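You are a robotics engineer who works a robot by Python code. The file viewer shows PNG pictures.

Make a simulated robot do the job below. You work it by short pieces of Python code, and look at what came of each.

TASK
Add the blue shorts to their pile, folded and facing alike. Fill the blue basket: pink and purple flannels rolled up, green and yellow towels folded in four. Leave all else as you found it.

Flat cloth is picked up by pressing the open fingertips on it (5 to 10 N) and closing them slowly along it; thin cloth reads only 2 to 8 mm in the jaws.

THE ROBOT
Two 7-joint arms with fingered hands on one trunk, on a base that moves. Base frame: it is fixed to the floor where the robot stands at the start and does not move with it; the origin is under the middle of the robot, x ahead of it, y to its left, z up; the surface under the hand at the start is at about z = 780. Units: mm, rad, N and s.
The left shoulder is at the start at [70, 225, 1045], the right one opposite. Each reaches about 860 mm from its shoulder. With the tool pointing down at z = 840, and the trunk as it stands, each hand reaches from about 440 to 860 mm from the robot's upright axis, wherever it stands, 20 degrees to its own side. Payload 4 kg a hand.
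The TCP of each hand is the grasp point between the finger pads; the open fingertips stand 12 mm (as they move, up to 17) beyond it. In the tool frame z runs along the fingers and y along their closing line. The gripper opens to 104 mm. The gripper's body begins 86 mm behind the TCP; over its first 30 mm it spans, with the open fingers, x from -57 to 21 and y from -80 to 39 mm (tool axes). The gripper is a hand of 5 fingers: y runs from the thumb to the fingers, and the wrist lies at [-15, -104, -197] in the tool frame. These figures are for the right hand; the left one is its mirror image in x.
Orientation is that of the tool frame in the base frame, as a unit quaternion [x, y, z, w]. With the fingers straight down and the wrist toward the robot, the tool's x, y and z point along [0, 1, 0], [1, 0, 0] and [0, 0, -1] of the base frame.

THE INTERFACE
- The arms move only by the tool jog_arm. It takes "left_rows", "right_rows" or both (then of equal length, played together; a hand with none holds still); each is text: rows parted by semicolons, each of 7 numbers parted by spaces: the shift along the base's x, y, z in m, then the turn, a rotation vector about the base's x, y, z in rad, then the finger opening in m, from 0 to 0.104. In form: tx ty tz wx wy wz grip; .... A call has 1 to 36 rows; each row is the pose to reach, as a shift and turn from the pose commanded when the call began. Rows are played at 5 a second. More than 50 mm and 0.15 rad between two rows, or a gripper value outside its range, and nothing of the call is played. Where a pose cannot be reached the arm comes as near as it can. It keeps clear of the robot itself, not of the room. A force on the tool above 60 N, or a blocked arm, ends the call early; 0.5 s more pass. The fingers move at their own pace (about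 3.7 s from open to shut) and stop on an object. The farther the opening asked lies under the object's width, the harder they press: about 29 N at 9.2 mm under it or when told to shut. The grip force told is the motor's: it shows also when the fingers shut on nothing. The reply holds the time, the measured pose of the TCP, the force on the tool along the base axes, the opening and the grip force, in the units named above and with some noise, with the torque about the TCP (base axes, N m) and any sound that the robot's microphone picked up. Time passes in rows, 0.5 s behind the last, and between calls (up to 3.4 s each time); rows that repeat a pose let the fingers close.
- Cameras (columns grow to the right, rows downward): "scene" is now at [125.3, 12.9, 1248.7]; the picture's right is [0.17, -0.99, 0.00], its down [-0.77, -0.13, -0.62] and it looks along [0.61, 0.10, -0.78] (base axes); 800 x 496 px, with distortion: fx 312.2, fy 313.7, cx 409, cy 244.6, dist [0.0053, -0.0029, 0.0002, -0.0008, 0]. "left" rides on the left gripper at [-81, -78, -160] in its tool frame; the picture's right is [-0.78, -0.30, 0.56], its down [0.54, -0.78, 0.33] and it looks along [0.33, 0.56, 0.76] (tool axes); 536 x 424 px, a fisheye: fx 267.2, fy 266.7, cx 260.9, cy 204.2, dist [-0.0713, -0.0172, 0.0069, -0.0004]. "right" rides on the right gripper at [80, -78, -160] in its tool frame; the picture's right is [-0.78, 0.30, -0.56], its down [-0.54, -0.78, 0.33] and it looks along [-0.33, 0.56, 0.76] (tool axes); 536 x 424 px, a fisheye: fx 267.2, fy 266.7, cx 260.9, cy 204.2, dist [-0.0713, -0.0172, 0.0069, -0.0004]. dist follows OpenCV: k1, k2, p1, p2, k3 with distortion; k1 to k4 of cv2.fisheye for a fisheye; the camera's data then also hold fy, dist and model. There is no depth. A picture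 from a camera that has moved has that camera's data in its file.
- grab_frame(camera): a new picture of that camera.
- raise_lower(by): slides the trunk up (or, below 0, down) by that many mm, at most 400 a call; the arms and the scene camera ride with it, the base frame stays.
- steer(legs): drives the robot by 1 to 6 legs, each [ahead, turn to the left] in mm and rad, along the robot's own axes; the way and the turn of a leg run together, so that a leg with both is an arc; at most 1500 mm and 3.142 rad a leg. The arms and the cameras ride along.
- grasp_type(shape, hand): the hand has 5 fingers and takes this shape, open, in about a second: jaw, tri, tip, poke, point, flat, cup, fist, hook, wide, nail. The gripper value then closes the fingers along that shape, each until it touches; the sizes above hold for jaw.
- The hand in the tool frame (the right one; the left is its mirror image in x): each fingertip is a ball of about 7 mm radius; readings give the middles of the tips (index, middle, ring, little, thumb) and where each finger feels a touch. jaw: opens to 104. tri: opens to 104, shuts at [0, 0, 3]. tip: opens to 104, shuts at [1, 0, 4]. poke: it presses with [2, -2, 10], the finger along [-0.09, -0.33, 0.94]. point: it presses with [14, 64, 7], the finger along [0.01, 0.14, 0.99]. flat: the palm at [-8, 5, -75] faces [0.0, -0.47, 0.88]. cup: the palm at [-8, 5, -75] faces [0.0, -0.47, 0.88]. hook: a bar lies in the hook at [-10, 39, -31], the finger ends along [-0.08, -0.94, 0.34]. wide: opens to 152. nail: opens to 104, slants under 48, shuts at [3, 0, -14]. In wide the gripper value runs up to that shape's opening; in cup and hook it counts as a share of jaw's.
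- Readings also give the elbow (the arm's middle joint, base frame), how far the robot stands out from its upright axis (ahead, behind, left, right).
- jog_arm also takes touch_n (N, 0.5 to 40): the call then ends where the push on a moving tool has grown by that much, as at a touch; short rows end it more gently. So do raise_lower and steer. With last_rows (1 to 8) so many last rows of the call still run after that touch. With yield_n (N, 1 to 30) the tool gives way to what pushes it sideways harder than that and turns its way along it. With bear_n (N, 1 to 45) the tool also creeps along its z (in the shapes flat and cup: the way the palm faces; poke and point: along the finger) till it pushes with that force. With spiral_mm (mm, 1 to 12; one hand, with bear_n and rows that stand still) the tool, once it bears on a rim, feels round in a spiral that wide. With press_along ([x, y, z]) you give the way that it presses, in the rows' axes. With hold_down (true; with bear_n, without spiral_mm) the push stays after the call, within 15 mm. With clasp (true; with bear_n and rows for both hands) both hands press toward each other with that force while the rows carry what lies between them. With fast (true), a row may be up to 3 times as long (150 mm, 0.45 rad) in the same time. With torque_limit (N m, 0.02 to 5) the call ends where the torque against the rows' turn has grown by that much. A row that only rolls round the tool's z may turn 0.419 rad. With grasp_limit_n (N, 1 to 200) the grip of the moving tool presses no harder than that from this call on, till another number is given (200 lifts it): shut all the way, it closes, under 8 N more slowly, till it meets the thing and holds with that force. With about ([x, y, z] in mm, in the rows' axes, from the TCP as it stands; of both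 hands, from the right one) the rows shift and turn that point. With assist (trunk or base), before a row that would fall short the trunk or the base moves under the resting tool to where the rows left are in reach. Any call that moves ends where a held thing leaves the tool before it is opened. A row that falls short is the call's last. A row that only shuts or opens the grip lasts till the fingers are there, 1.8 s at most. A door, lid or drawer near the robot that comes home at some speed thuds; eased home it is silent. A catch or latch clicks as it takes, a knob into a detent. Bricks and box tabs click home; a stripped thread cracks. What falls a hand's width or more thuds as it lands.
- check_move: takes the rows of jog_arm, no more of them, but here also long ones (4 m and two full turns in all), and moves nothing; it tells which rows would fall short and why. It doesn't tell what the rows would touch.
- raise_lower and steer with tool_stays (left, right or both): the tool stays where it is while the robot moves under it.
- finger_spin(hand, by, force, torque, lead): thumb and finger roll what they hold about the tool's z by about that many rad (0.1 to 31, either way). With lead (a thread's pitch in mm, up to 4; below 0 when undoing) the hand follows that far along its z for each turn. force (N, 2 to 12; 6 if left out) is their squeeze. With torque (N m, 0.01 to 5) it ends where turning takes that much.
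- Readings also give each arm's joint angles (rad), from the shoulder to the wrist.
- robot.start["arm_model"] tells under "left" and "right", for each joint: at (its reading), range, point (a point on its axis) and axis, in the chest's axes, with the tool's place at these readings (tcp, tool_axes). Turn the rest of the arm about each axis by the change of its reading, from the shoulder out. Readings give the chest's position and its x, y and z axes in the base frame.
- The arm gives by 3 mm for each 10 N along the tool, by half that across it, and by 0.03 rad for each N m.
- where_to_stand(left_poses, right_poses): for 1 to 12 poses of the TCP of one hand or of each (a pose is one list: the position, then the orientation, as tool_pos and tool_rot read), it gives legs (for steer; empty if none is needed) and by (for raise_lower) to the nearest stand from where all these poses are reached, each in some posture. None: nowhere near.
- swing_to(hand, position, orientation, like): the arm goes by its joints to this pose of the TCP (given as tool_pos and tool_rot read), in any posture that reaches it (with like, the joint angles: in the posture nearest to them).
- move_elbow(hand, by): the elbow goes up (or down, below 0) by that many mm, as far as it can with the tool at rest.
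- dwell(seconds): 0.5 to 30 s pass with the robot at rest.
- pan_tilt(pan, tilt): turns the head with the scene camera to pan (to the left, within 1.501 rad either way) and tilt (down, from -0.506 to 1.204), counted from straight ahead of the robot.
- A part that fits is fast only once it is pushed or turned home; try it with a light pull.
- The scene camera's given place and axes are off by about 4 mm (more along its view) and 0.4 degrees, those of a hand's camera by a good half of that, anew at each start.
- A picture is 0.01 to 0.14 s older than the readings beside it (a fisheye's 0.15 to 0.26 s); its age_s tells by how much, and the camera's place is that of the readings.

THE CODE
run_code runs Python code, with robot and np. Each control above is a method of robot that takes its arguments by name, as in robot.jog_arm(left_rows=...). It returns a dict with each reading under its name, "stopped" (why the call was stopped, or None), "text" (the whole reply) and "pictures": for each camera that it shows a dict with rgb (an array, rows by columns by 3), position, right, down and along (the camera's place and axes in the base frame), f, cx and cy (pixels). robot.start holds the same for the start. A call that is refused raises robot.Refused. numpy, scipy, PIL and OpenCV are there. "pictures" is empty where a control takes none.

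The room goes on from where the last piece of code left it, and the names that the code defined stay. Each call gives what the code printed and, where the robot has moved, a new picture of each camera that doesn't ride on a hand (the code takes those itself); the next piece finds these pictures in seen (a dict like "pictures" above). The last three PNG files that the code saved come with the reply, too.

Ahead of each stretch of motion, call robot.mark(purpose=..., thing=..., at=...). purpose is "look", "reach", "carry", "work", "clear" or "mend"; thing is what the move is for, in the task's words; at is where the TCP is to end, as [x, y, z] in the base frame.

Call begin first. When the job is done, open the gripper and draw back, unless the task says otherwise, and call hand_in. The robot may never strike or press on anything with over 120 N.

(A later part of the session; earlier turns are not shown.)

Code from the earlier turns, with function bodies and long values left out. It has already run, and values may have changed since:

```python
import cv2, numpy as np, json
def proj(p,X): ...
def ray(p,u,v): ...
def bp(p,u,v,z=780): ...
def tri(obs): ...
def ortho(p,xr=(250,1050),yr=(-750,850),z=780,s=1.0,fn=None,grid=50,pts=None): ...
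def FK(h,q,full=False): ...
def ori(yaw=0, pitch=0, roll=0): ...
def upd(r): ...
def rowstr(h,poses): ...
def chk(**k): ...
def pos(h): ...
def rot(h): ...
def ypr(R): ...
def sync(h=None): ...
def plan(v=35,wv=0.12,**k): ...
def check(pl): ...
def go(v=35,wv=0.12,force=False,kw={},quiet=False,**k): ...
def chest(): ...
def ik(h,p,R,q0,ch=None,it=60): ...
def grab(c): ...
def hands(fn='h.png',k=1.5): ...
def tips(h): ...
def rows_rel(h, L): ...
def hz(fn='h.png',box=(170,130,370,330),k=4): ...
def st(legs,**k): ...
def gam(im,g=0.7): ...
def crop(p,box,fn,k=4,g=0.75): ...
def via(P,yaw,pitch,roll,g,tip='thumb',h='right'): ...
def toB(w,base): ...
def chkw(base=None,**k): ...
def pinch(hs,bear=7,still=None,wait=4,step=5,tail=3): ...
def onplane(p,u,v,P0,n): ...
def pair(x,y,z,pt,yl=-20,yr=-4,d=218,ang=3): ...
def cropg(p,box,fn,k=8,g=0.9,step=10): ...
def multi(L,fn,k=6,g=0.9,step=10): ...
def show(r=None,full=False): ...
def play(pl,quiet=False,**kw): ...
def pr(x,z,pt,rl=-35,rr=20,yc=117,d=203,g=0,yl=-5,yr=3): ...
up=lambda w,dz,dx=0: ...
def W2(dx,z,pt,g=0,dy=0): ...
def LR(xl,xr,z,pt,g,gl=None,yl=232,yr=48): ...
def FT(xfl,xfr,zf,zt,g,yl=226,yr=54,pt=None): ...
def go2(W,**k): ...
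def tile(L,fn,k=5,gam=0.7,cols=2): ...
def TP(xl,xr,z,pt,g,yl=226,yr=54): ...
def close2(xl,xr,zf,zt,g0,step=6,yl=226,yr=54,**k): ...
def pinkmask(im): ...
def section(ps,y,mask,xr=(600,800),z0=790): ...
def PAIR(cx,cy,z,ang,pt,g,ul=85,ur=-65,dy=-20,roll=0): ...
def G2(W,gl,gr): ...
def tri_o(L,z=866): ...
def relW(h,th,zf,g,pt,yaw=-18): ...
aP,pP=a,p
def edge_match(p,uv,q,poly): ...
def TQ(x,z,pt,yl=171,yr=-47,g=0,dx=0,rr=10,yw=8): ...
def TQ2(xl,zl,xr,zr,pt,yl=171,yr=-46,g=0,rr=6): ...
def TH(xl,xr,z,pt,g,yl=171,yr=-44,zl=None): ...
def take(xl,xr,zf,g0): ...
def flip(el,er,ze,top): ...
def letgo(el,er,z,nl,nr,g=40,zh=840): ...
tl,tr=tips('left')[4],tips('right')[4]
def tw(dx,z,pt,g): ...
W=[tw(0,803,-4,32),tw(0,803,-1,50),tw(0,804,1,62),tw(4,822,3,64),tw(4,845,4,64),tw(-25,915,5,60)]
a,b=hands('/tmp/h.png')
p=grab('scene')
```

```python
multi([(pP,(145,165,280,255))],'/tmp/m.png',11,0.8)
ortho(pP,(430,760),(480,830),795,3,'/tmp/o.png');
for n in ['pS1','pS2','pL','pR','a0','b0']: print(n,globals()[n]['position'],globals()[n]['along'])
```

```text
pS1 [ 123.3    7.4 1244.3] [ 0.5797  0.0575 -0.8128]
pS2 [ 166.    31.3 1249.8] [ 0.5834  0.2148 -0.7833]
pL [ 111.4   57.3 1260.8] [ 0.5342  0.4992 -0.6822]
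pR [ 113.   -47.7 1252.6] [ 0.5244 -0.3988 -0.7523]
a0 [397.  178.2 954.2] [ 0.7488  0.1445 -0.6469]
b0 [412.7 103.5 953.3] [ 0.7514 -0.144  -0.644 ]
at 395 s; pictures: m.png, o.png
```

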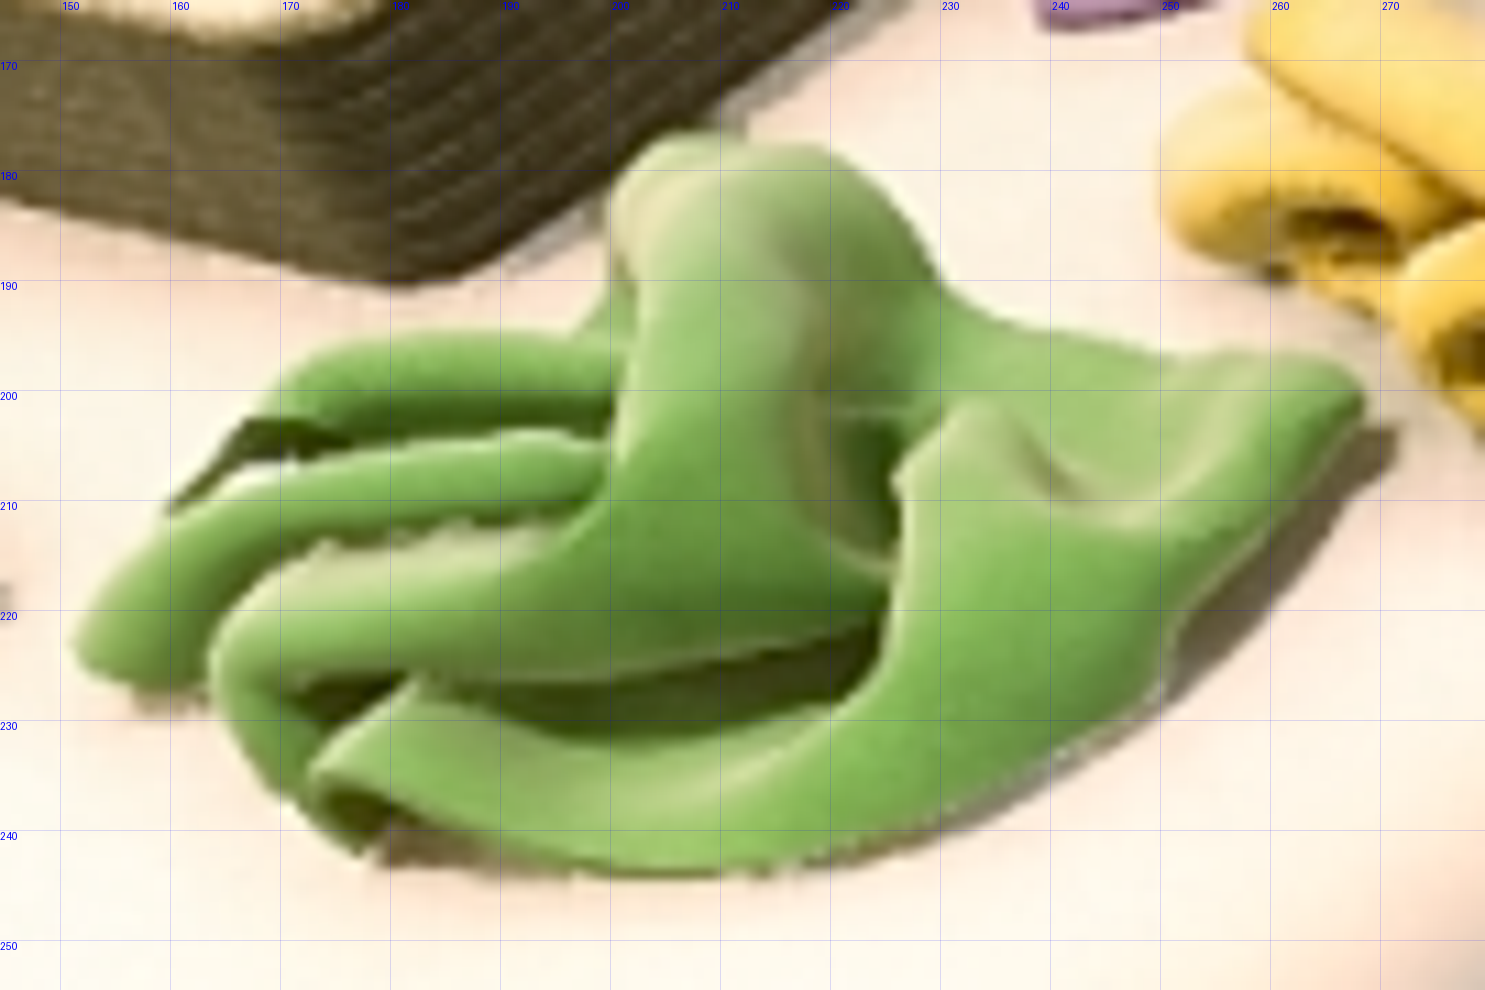

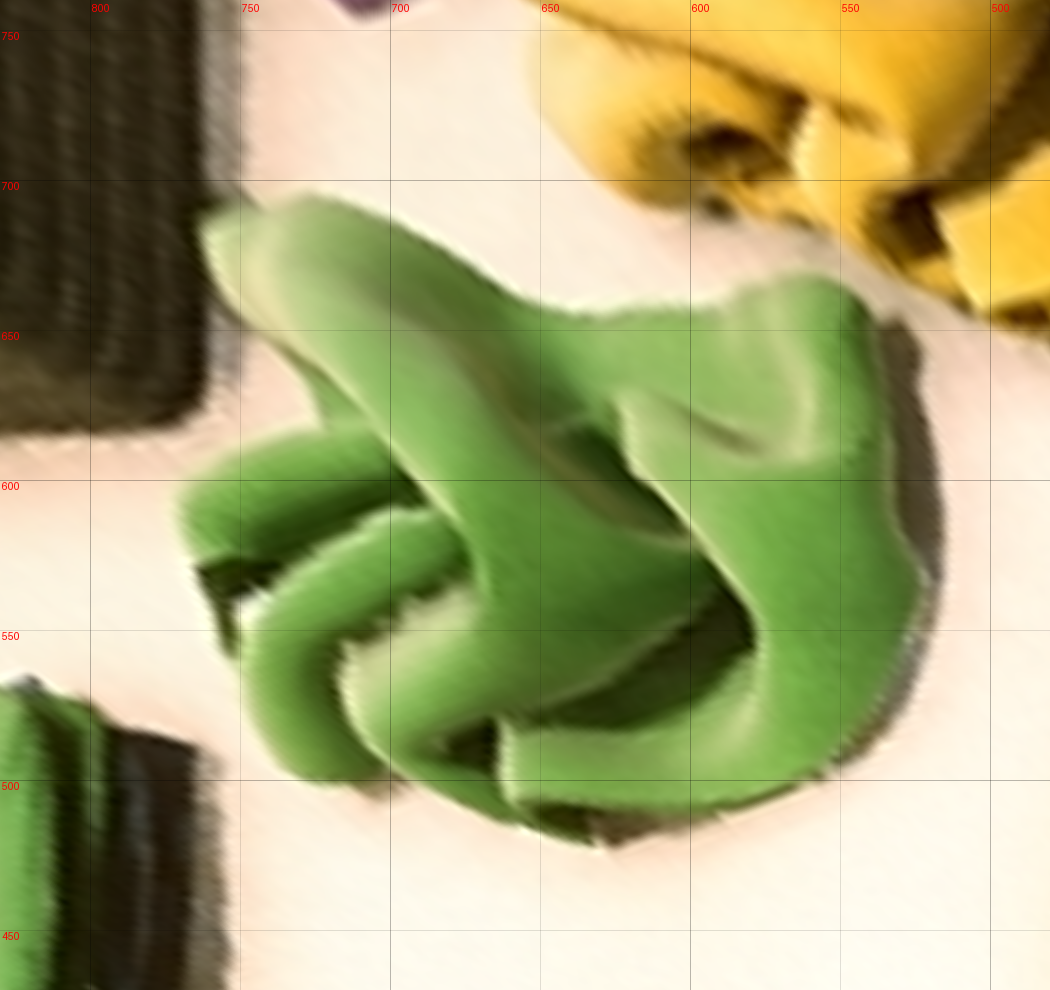

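```python
robot.mark(purpose='reach',thing='green towel',at=[600,640,915])
r=st([[0,0.40]])
r=go(v=48,wv=0.14,left=[(720,300,945,15,5,0,56),(600,640,920,25,5,0,50)],right=[(690,-130,960,-5,10,0,60),(590,-90,990,0,20,20,50)])
a,b=hands('/tmp/h.png');p=grab('scene')
ortho(a,(430,760),(480,830),800,3,'/tmp/o.png');
```

```text
left [811.0, 13.6, 921.1] ypr [5.0, 5.0, 0.0] w 59.5 gf 0.0 F [-0.8, 0.9, 1.0] elb [472.0, 239.0, 1133.0] q [1.85, 0.06, -1.89, 1.03, 1.31, -1.08, 1.13]
right [872.6, -123.6, 920.8] ypr [4.0, 5.0, 0.0] w 60.1 gf 0.1 F [-0.4, -0.7, -0.3] elb [492.0, -314.0, 1084.0] q [1.69, 0.38, -1.6, 0.95, 1.24, -1.04, 0.65]
t 396.6 base [93.6, -4.7, 0.051] chest z 1048.6
left [599.8, 639.8, 920.1] ypr [25.0, 5.0, -0.0] w 50.2 gf 0.0 F [0.2, -0.7, -0.2] elb [179.0, 551.0, 1065.0] q [2.11, 1.49, -1.98, 1.44, 1.34, -1.01, 0.39]
right [589.5, -91.1, 990.0] ypr [0.0, 20.0, 20.0] w 50.2 gf 0.1 F [-0.3, -0.6, -1.4] elb [385.0, -479.0, 1094.0] q [1.79, 0.97, -1.5, 2.4, 0.85, -1.26, 1.67]
t 399.9 base [93.6, -4.7, 0.051] chest z 1048.8
at 400 s; pictures: scene, h.png, o.png
```

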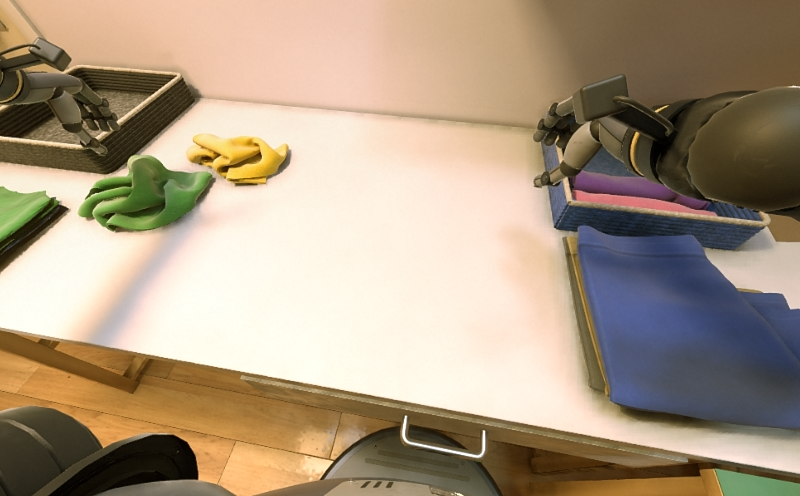

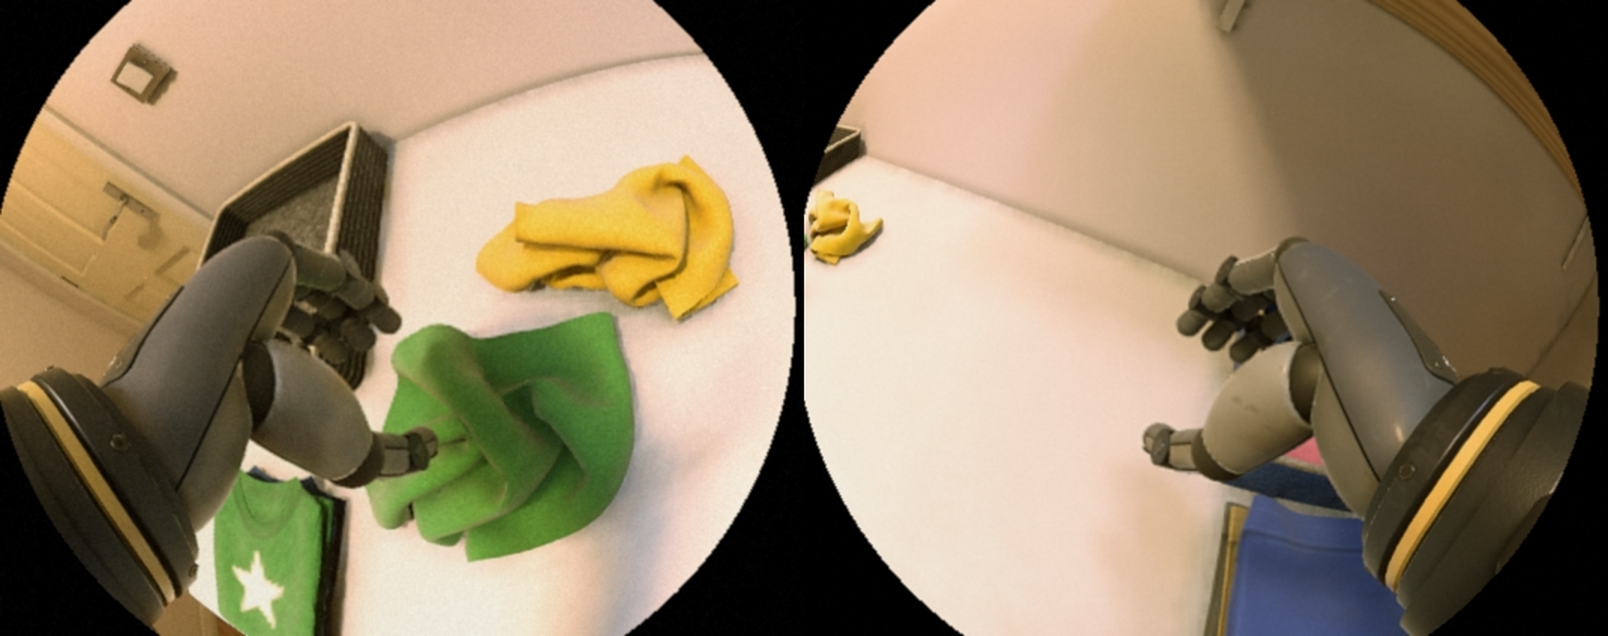

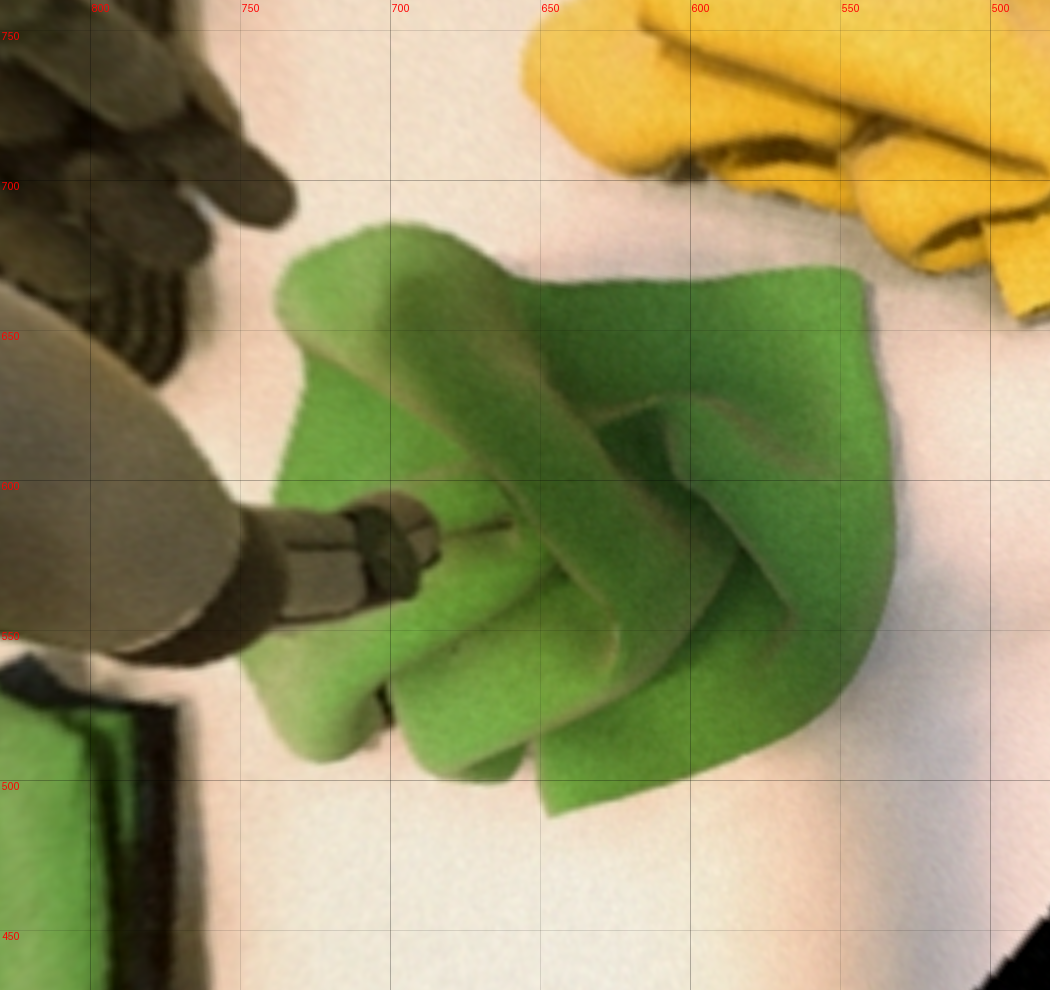

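```python
aG=a;pG=p
multi([(a,(270,320,400,390))],'/tmp/m.png',11,0.6); multi([(p,(75,185,175,240))],'/tmp/m2.png',14,0.6)
print(tri([(pP,173,235),(a,313,373)]))
```

```text
(array([488.3, 646.2, 802.6]), [[1.1, -0.0], [-1.4, 1.1]])
at 400 s; pictures: m.png, m2.png
```

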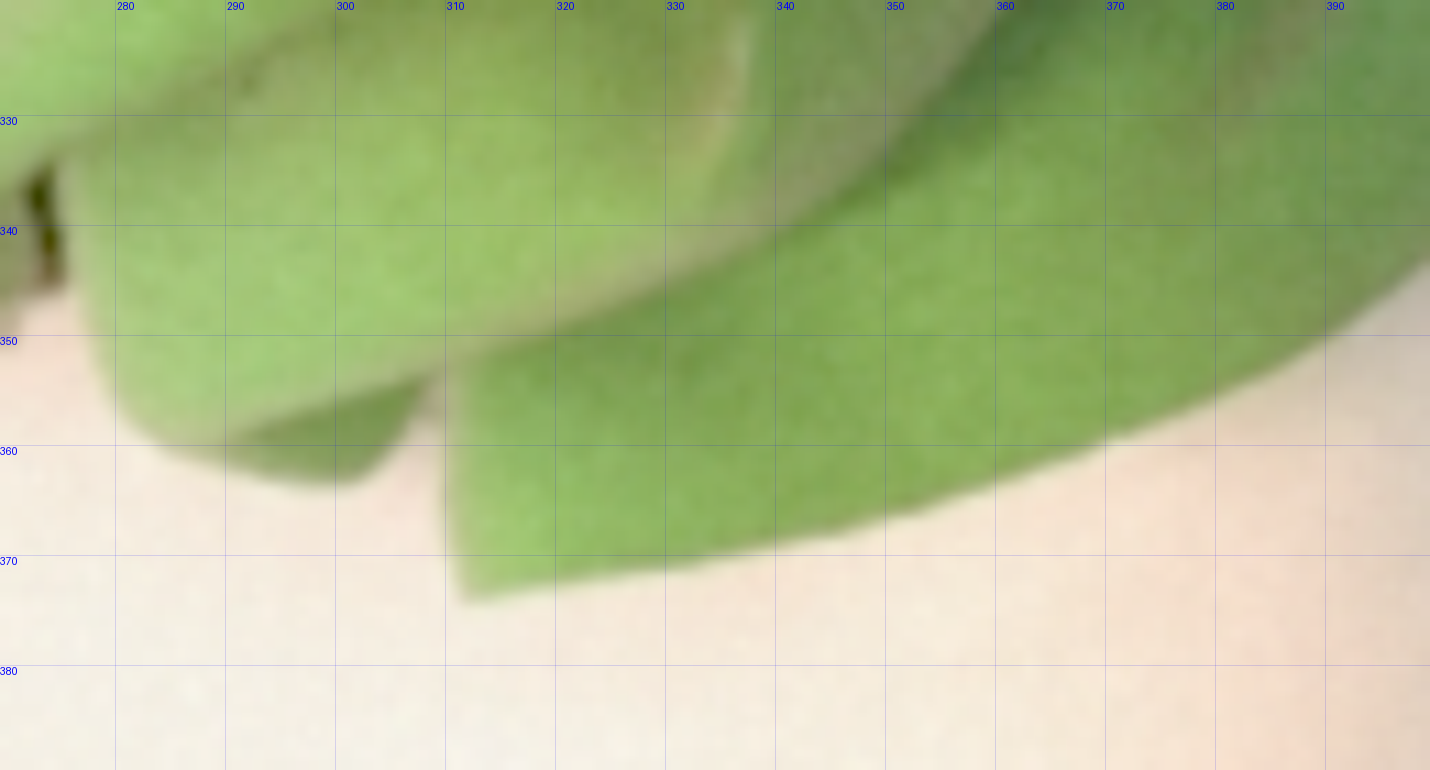

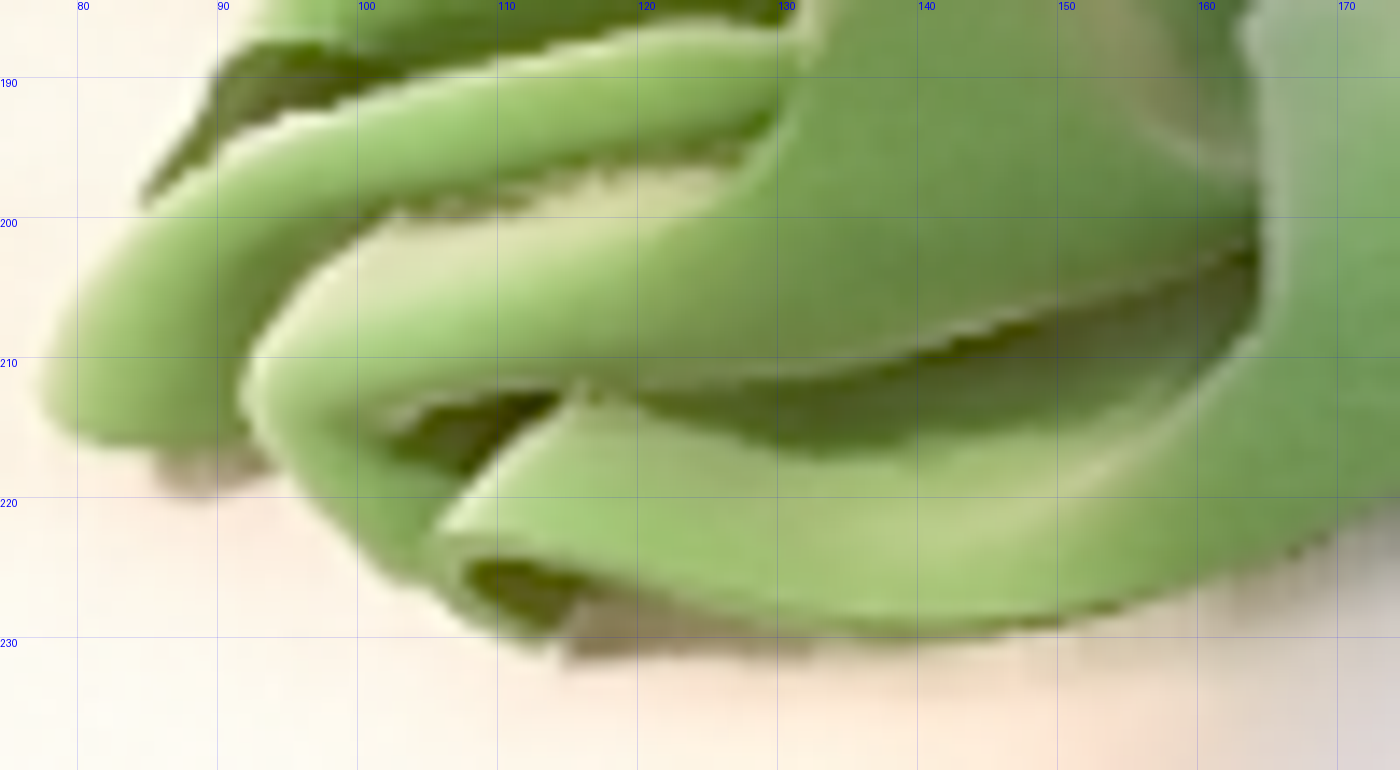

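```python
def F1(h,P,yaw,zt,g,roll=0):
    pt=np.degrees(np.arcsin((P[2]-zt)/(g+14))); return via(P,yaw,pt,roll,g,tip='mid',h=h)
def close1(h,P,yaw,zt,g0,step=5,roll=0,**k):
    W=[F1(h,P,yaw,zt,g,roll) for g in np.linspace(g0,8,int(np.ceil((g0-8)/step))+1)[1:]]
    W+=[(*W[-1][:6],0)]*3
    return play({h:[(np.array(q[:3]),ori(*q[3:6]),q[6]/1000) for q in W]},**k)
w=F1('left',(520,628,795),16,786.8,27);print(np.round(w,1))
robot.mark(purpose='reach',thing='green towel',at=[float(v) for v in w[:3]])
r=go(v=[32,16,6],left=[(520,628,870,18,10,0,30),up(w,22,-3),w])
print(tips('left'))
a=grab('left');p=grab('scene');tile([(a,(190,170,370,330)),(p,(60,150,200,270))],'/tmp/m.png',k=5,gam=0.6)
```

```text
[500.7 619.9 794.5  16.   11.5   0.   27. ]
  > left_touch: [-, -, -, -, [-3.0, -24.9, 11.5]]
left [500.9, 619.7, 797.1] ypr [16.0, 12.0, 0.0] w 27.6 gf 0.1 F [-2.7, 1.8, 5.4] elb [57.0, 532.0, 984.0] q [2.13, 1.93, -2.18, 1.78, 1.21, -0.7, 0.22]
right [589.0, -90.6, 990.5] ypr [0.0, 20.0, 20.0] w 50.2 gf 0.1 F [-1.2, 0.2, -0.6] elb [385.0, -478.0, 1098.0] q [1.82, 0.97, -1.52, 2.39, 0.86, -1.26, 1.68]
t 402.9 base [93.6, -4.7, 0.051] chest z 1047.4
[[523. 619. 797.]
 [519. 636. 797.]
 [514. 650. 802.]
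 [508. 667. 814.]
 [482. 614. 790.]]
at 403 s; pictures: scene, m.png
```

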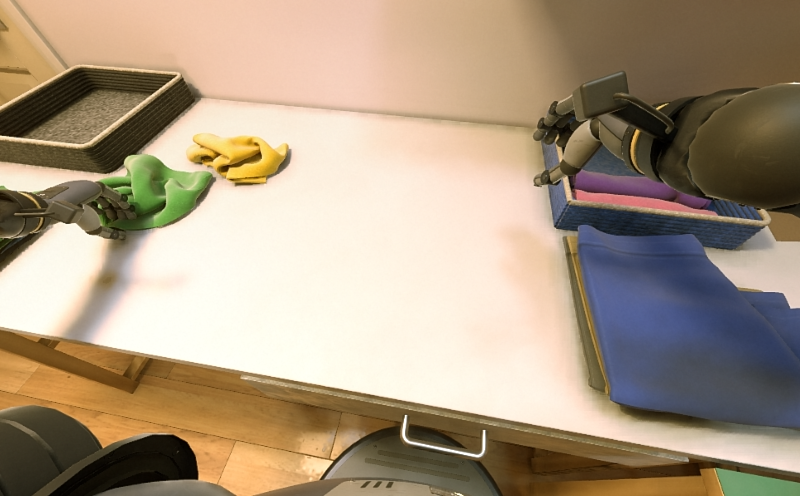

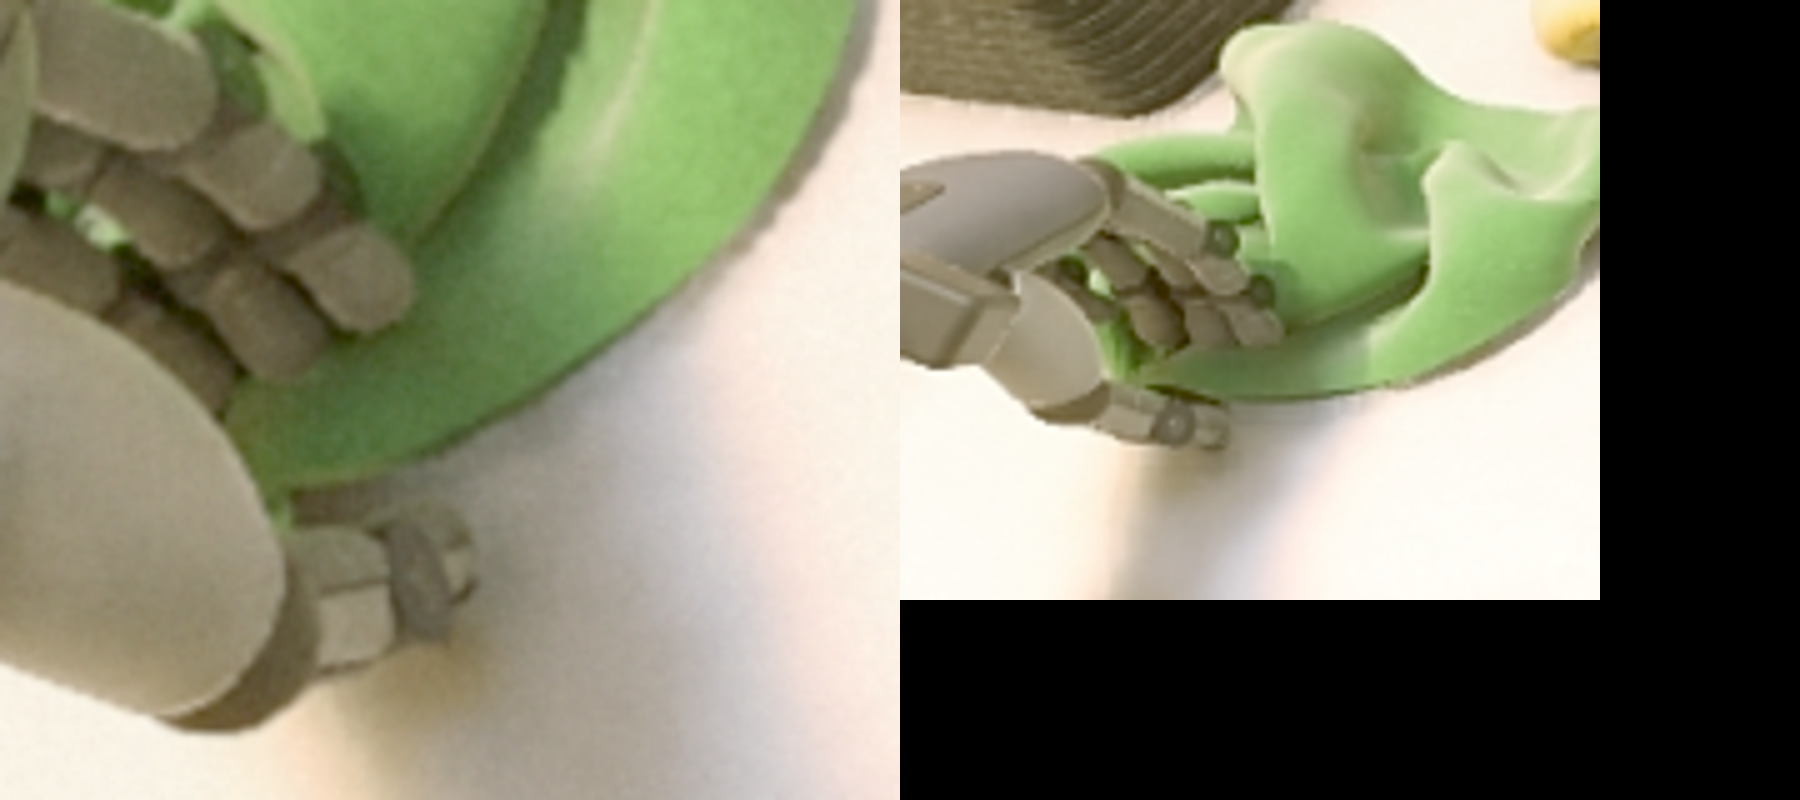

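```python
robot.mark(purpose='work',thing='green towel',at=[510,623,793])
r=close1('left',(520,628,792.5),16,786.3,27)
a=grab('left');p=grab('scene');tile([(a,(190,170,370,330)),(p,(60,150,200,270))],'/tmp/m.png',k=5,gam=0.6)
```

```text
STOPPED: stopped in row 4 (left hand): the held thing left the tool; the commanded pose is now the measured one
  > stopped in row 4 (left hand): the held thing left the tool; the commanded pose is now the measured one
left [509.3, 622.0, 792.3] ypr [16.0, 16.0, -0.0] w 9.3 gf 0.0 F [-2.0, 1.5, 1.8] elb [53.0, 530.0, 979.0] q [2.13, 1.95, -2.22, 1.78, 1.14, -0.58, 0.26]
right [589.3, -90.5, 990.5] ypr [0.0, 20.0, 20.0] w 50.2 gf 0.1 F [-0.9, -0.5, -0.4] elb [384.0, -478.0, 1098.0] q [1.82, 0.97, -1.52, 2.39, 0.86, -1.26, 1.67]
t 404.1 base [93.6, -4.7, 0.051] chest z 1047.3
at 404 s; pictures: scene, m.png
```

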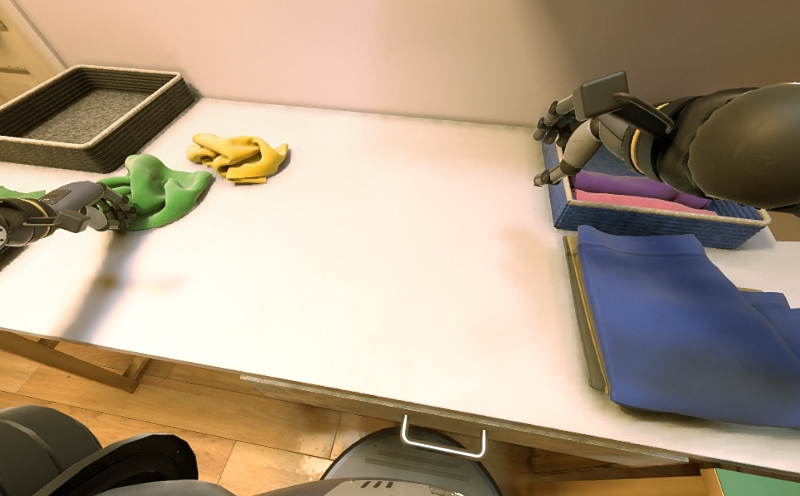

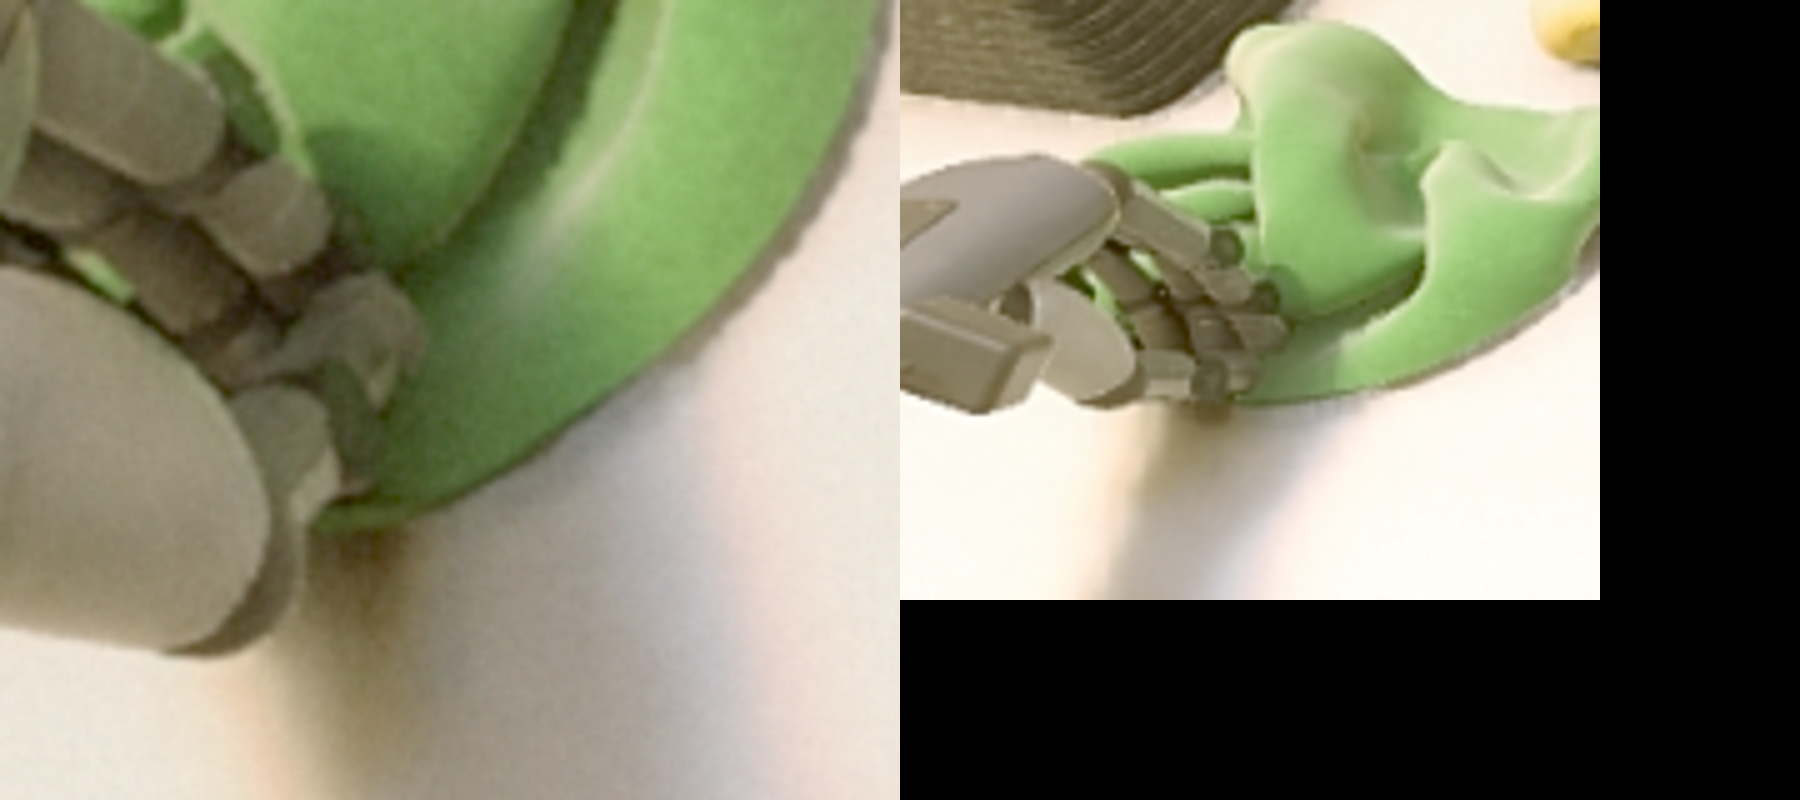

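```python
robot.mark(purpose='mend',thing='green towel',at=[526,632,797])
W=[via((498,622,797),14,8,0,16,h='left'),via((497,623,797),14,3,0,34,h='left'),via((497,623,794.5),14,1,0,48,h='left')]
r=go(v=4,wv=0.08,left=W)
print(tips('left'))
a=grab('left');p=grab('scene');tile([(a,(190,170,370,330)),(p,(60,150,200,270))],'/tmp/m.png',k=5,gam=0.6)
```

```text
left [527.0, 630.3, 798.9] ypr [14.0, 1.0, 0.0] w 48.0 gf 0.1 F [-2.1, 0.6, 1.4] elb [116.0, 550.0, 1023.0] q [2.08, 1.71, -2.17, 1.58, 1.43, -0.82, 0.12]
right [589.3, -90.3, 990.5] ypr [0.0, 20.0, 20.0] w 50.2 gf 0.0 F [-0.3, -1.0, -0.2] elb [384.0, -478.0, 1098.0] q [1.82, 0.97, -1.52, 2.39, 0.86, -1.26, 1.68]
t 406.4 base [93.6, -4.7, 0.051] chest z 1047.3
[[558. 632. 796.]
 [558. 648. 796.]
 [550. 665. 800.]
 [550. 680. 811.]
 [496. 623. 796.]]
at 406 s; pictures: scene, m.png
```

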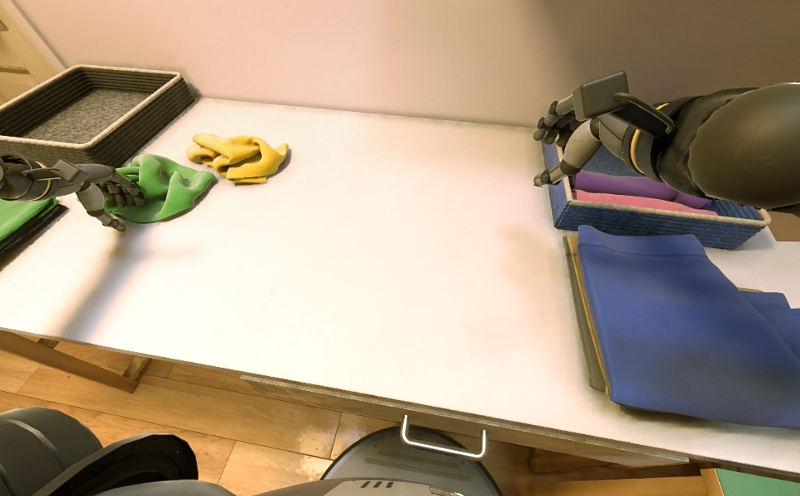

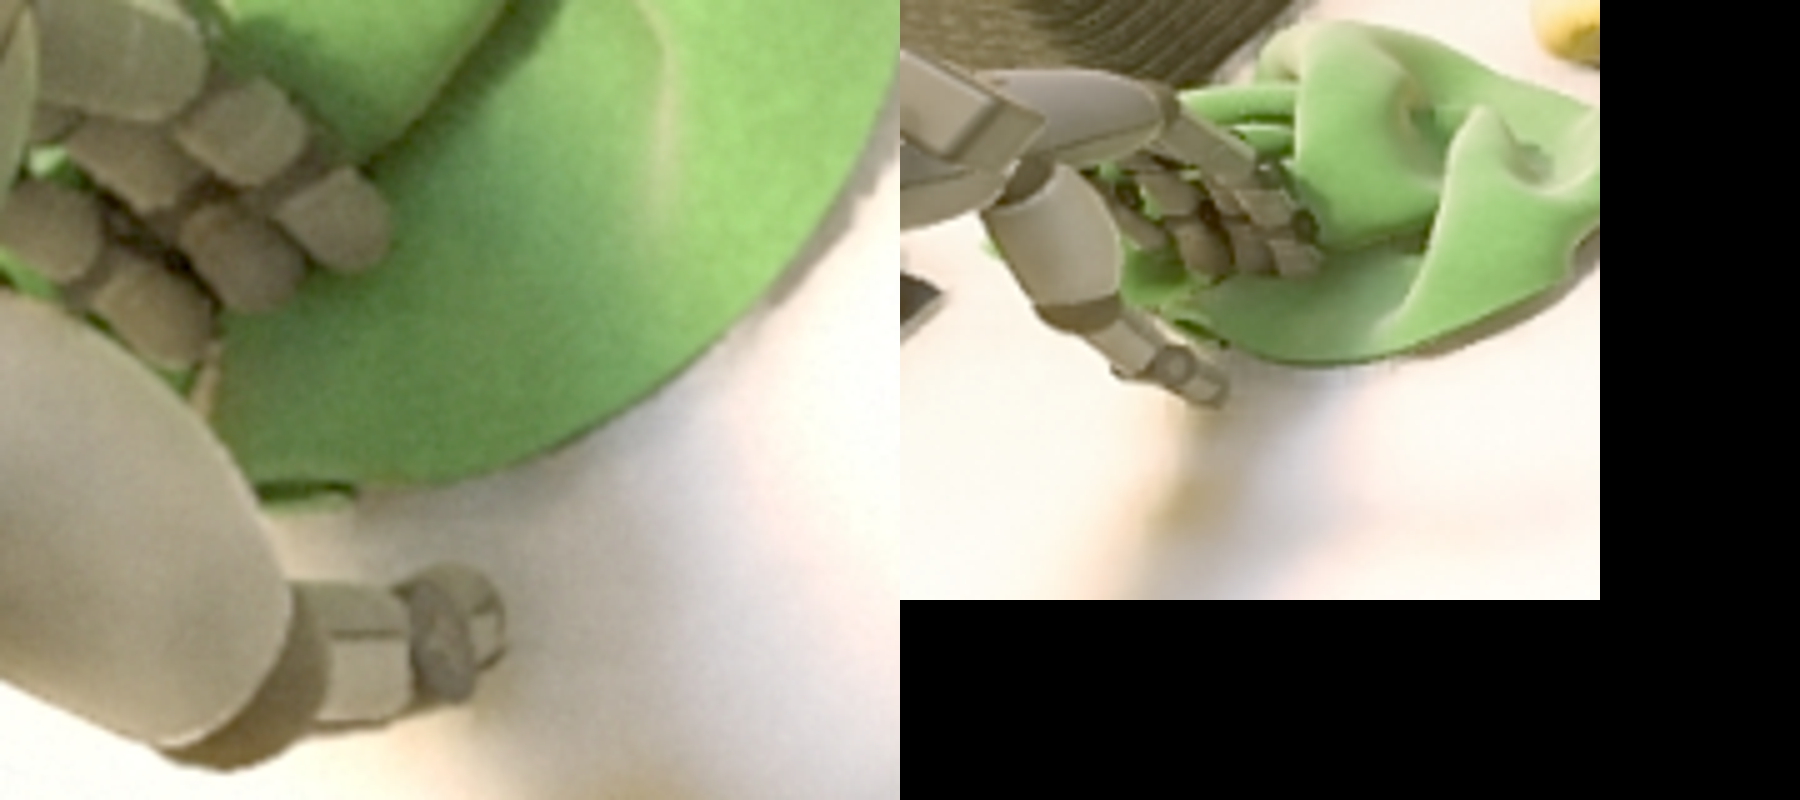

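```python
robot.mark(purpose='work',thing='green towel',at=[546,638,793])
P=(558,640,791.5)
W=[F1('left',P,9,787,48),F1('left',P,8,786,44)]+[F1('left',P,8,zt,g) for g,zt in [(38,786),(33,786),(28,786),(23,786),(18,785.5),(13,785),(8,784)]]
W+=[(*W[-1][:6],0)]*3
r=play({'left':[(np.array(q[:3]),ori(*q[3:6]),q[6]/1000) for q in W]})
print(tips('left'))
a=grab('left');p=grab('scene');tile([(a,(190,170,370,330)),(p,(60,150,200,270))],'/tmp/m.png',k=5,gam=0.6)
```

```text
left [546.7, 636.9, 792.5] ypr [8.0, 20.0, 0.0] w 7.4 gf 29.1 F [-1.8, 1.0, 2.4] elb [91.0, 545.0, 1015.0] q [2.01, 1.79, -2.23, 1.58, 1.65, -0.36, -0.21]
right [589.3, -90.5, 990.4] ypr [0.0, 20.0, 20.0] w 50.2 gf 0.0 F [-0.5, -0.4, -0.5] elb [385.0, -478.0, 1099.0] q [1.81, 0.97, -1.53, 2.4, 0.85, -1.25, 1.68]
t 409.7 base [93.6, -4.7, 0.051] chest z 1050.0
[[560. 636. 794.]
 [556. 650. 794.]
 [550. 666. 795.]
 [545. 680. 807.]
 [547. 636. 795.]]
at 410 s; pictures: scene, m.png
```

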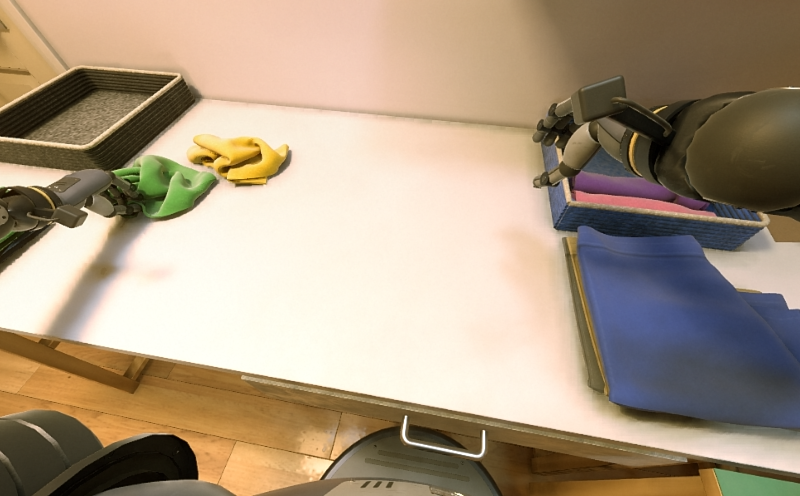

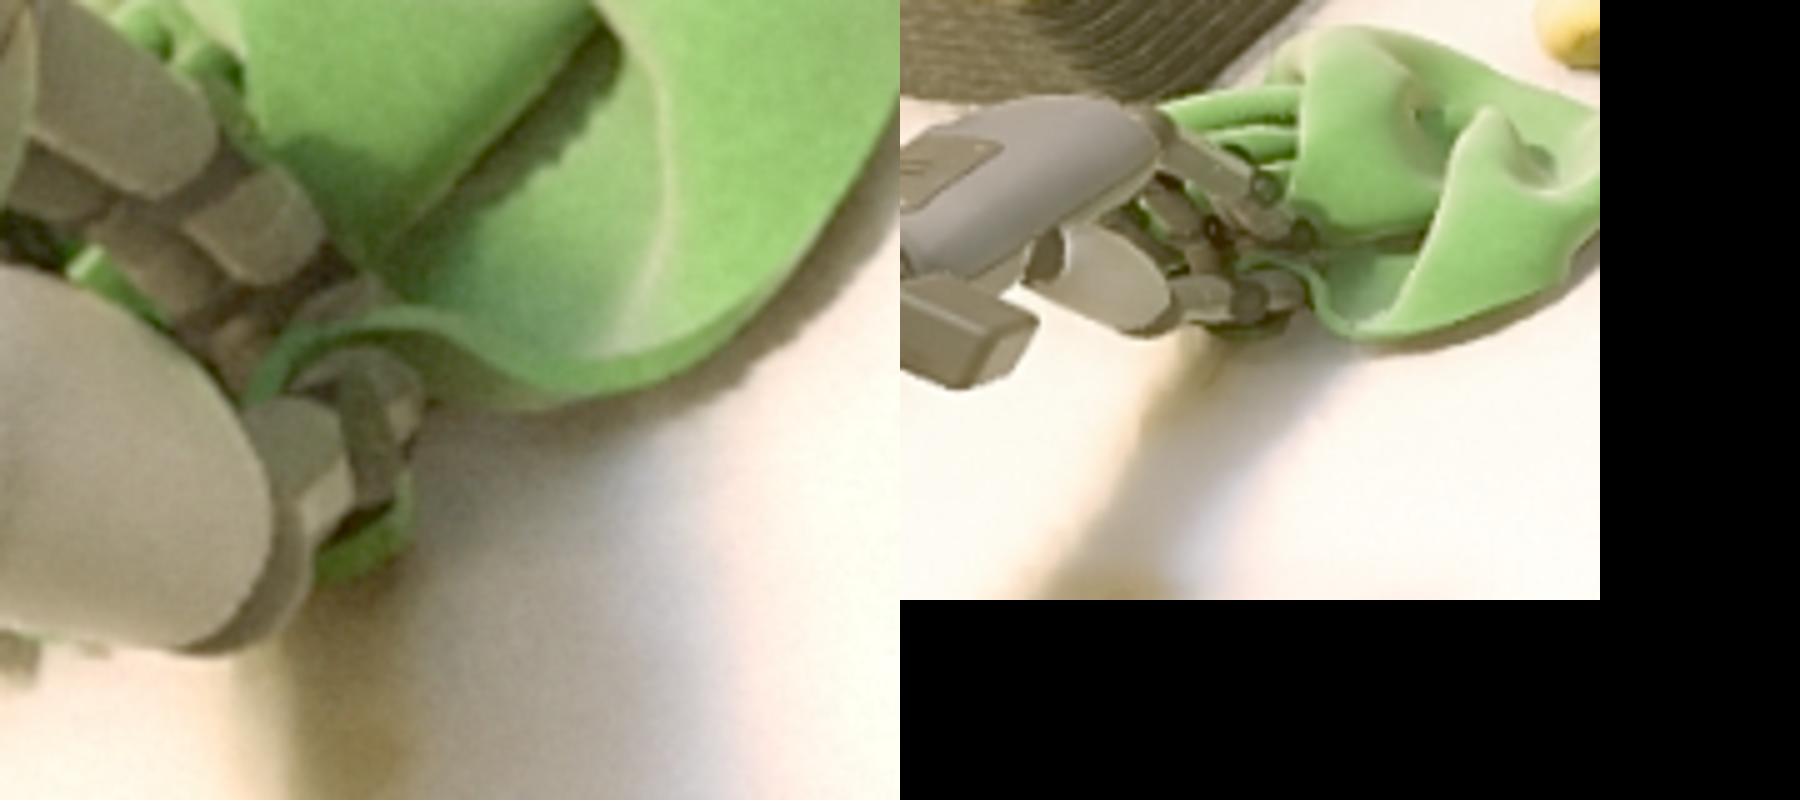

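```python
robot.mark(purpose='carry',thing='green towel',at=[590,210,1270])
r=go(v=[22,40,46,44],wv=0.13,left=[(545,632,840,8,21,0,0),(550,590,1020,5,28,-5,0),(575,420,1200,-5,35,-10,0),(590,210,1270,-12,38,-15,0)])
r=upd(robot.pan_tilt(pan=0.1,tilt=0.5))
a,b=hands('/tmp/h.png');p=grab('scene')
```

```text
left [590.3, 209.8, 1267.8] ypr [-12.0, 38.0, -16.0] w 2.2 gf 28.9 F [-0.8, 1.1, -3.2] elb [259.0, 512.0, 1166.0] q [2.33, 1.1, -1.45, 1.89, 1.58, -0.99, 0.77]
right [589.5, -89.4, 990.4] ypr [0.0, 20.0, 20.0] w 50.2 gf 0.1 F [-0.1, -0.6, 0.6] elb [385.0, -478.0, 1098.0] q [1.82, 0.97, -1.52, 2.4, 0.86, -1.26, 1.68]
t 413.9 base [93.6, -4.7, 0.051] chest z 1047.6
at 416 s; pictures: scene, h.png
```

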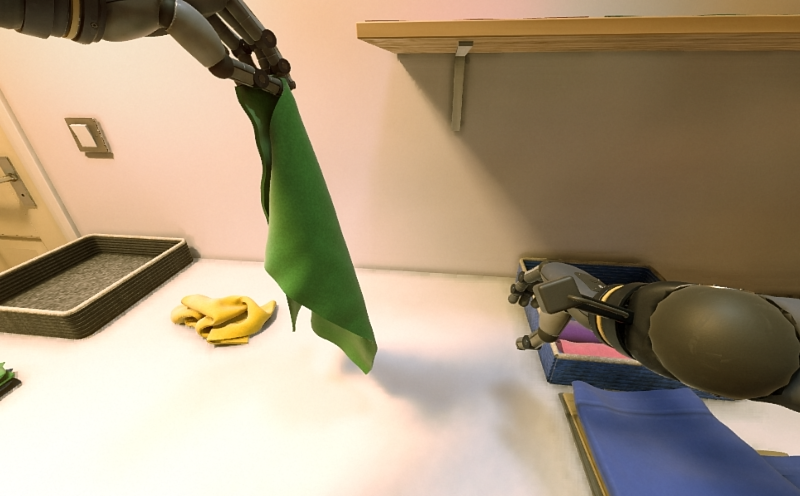

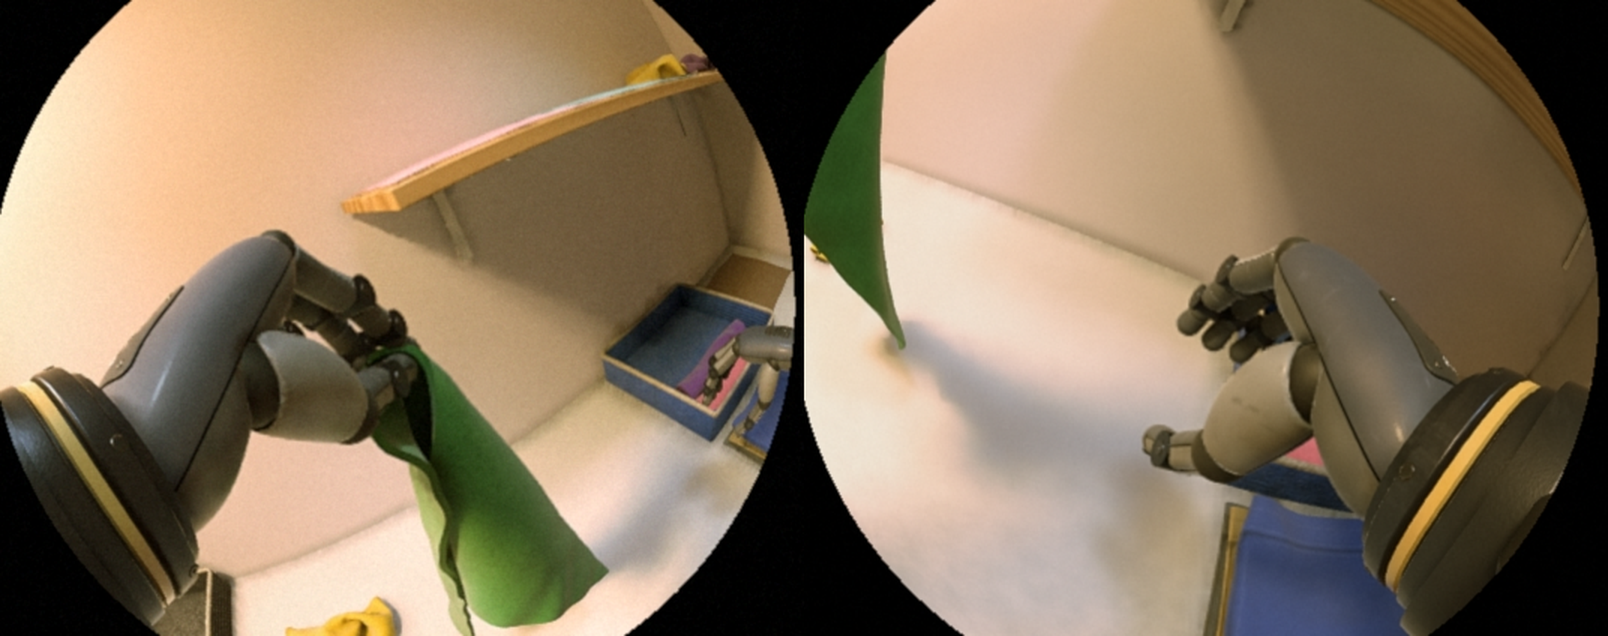

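```python
a=grab('left');b=grab('right');p=grab('scene')
multi([(a,(225,20,500,150))],'/tmp/m.png',5,0.9)
multi([(p,(215,60,395,390)),(a,(230,210,420,424))],'/tmp/m2.png',4,0.6,20)
```

```text
at 420 s; pictures: m.png, m2.png
```

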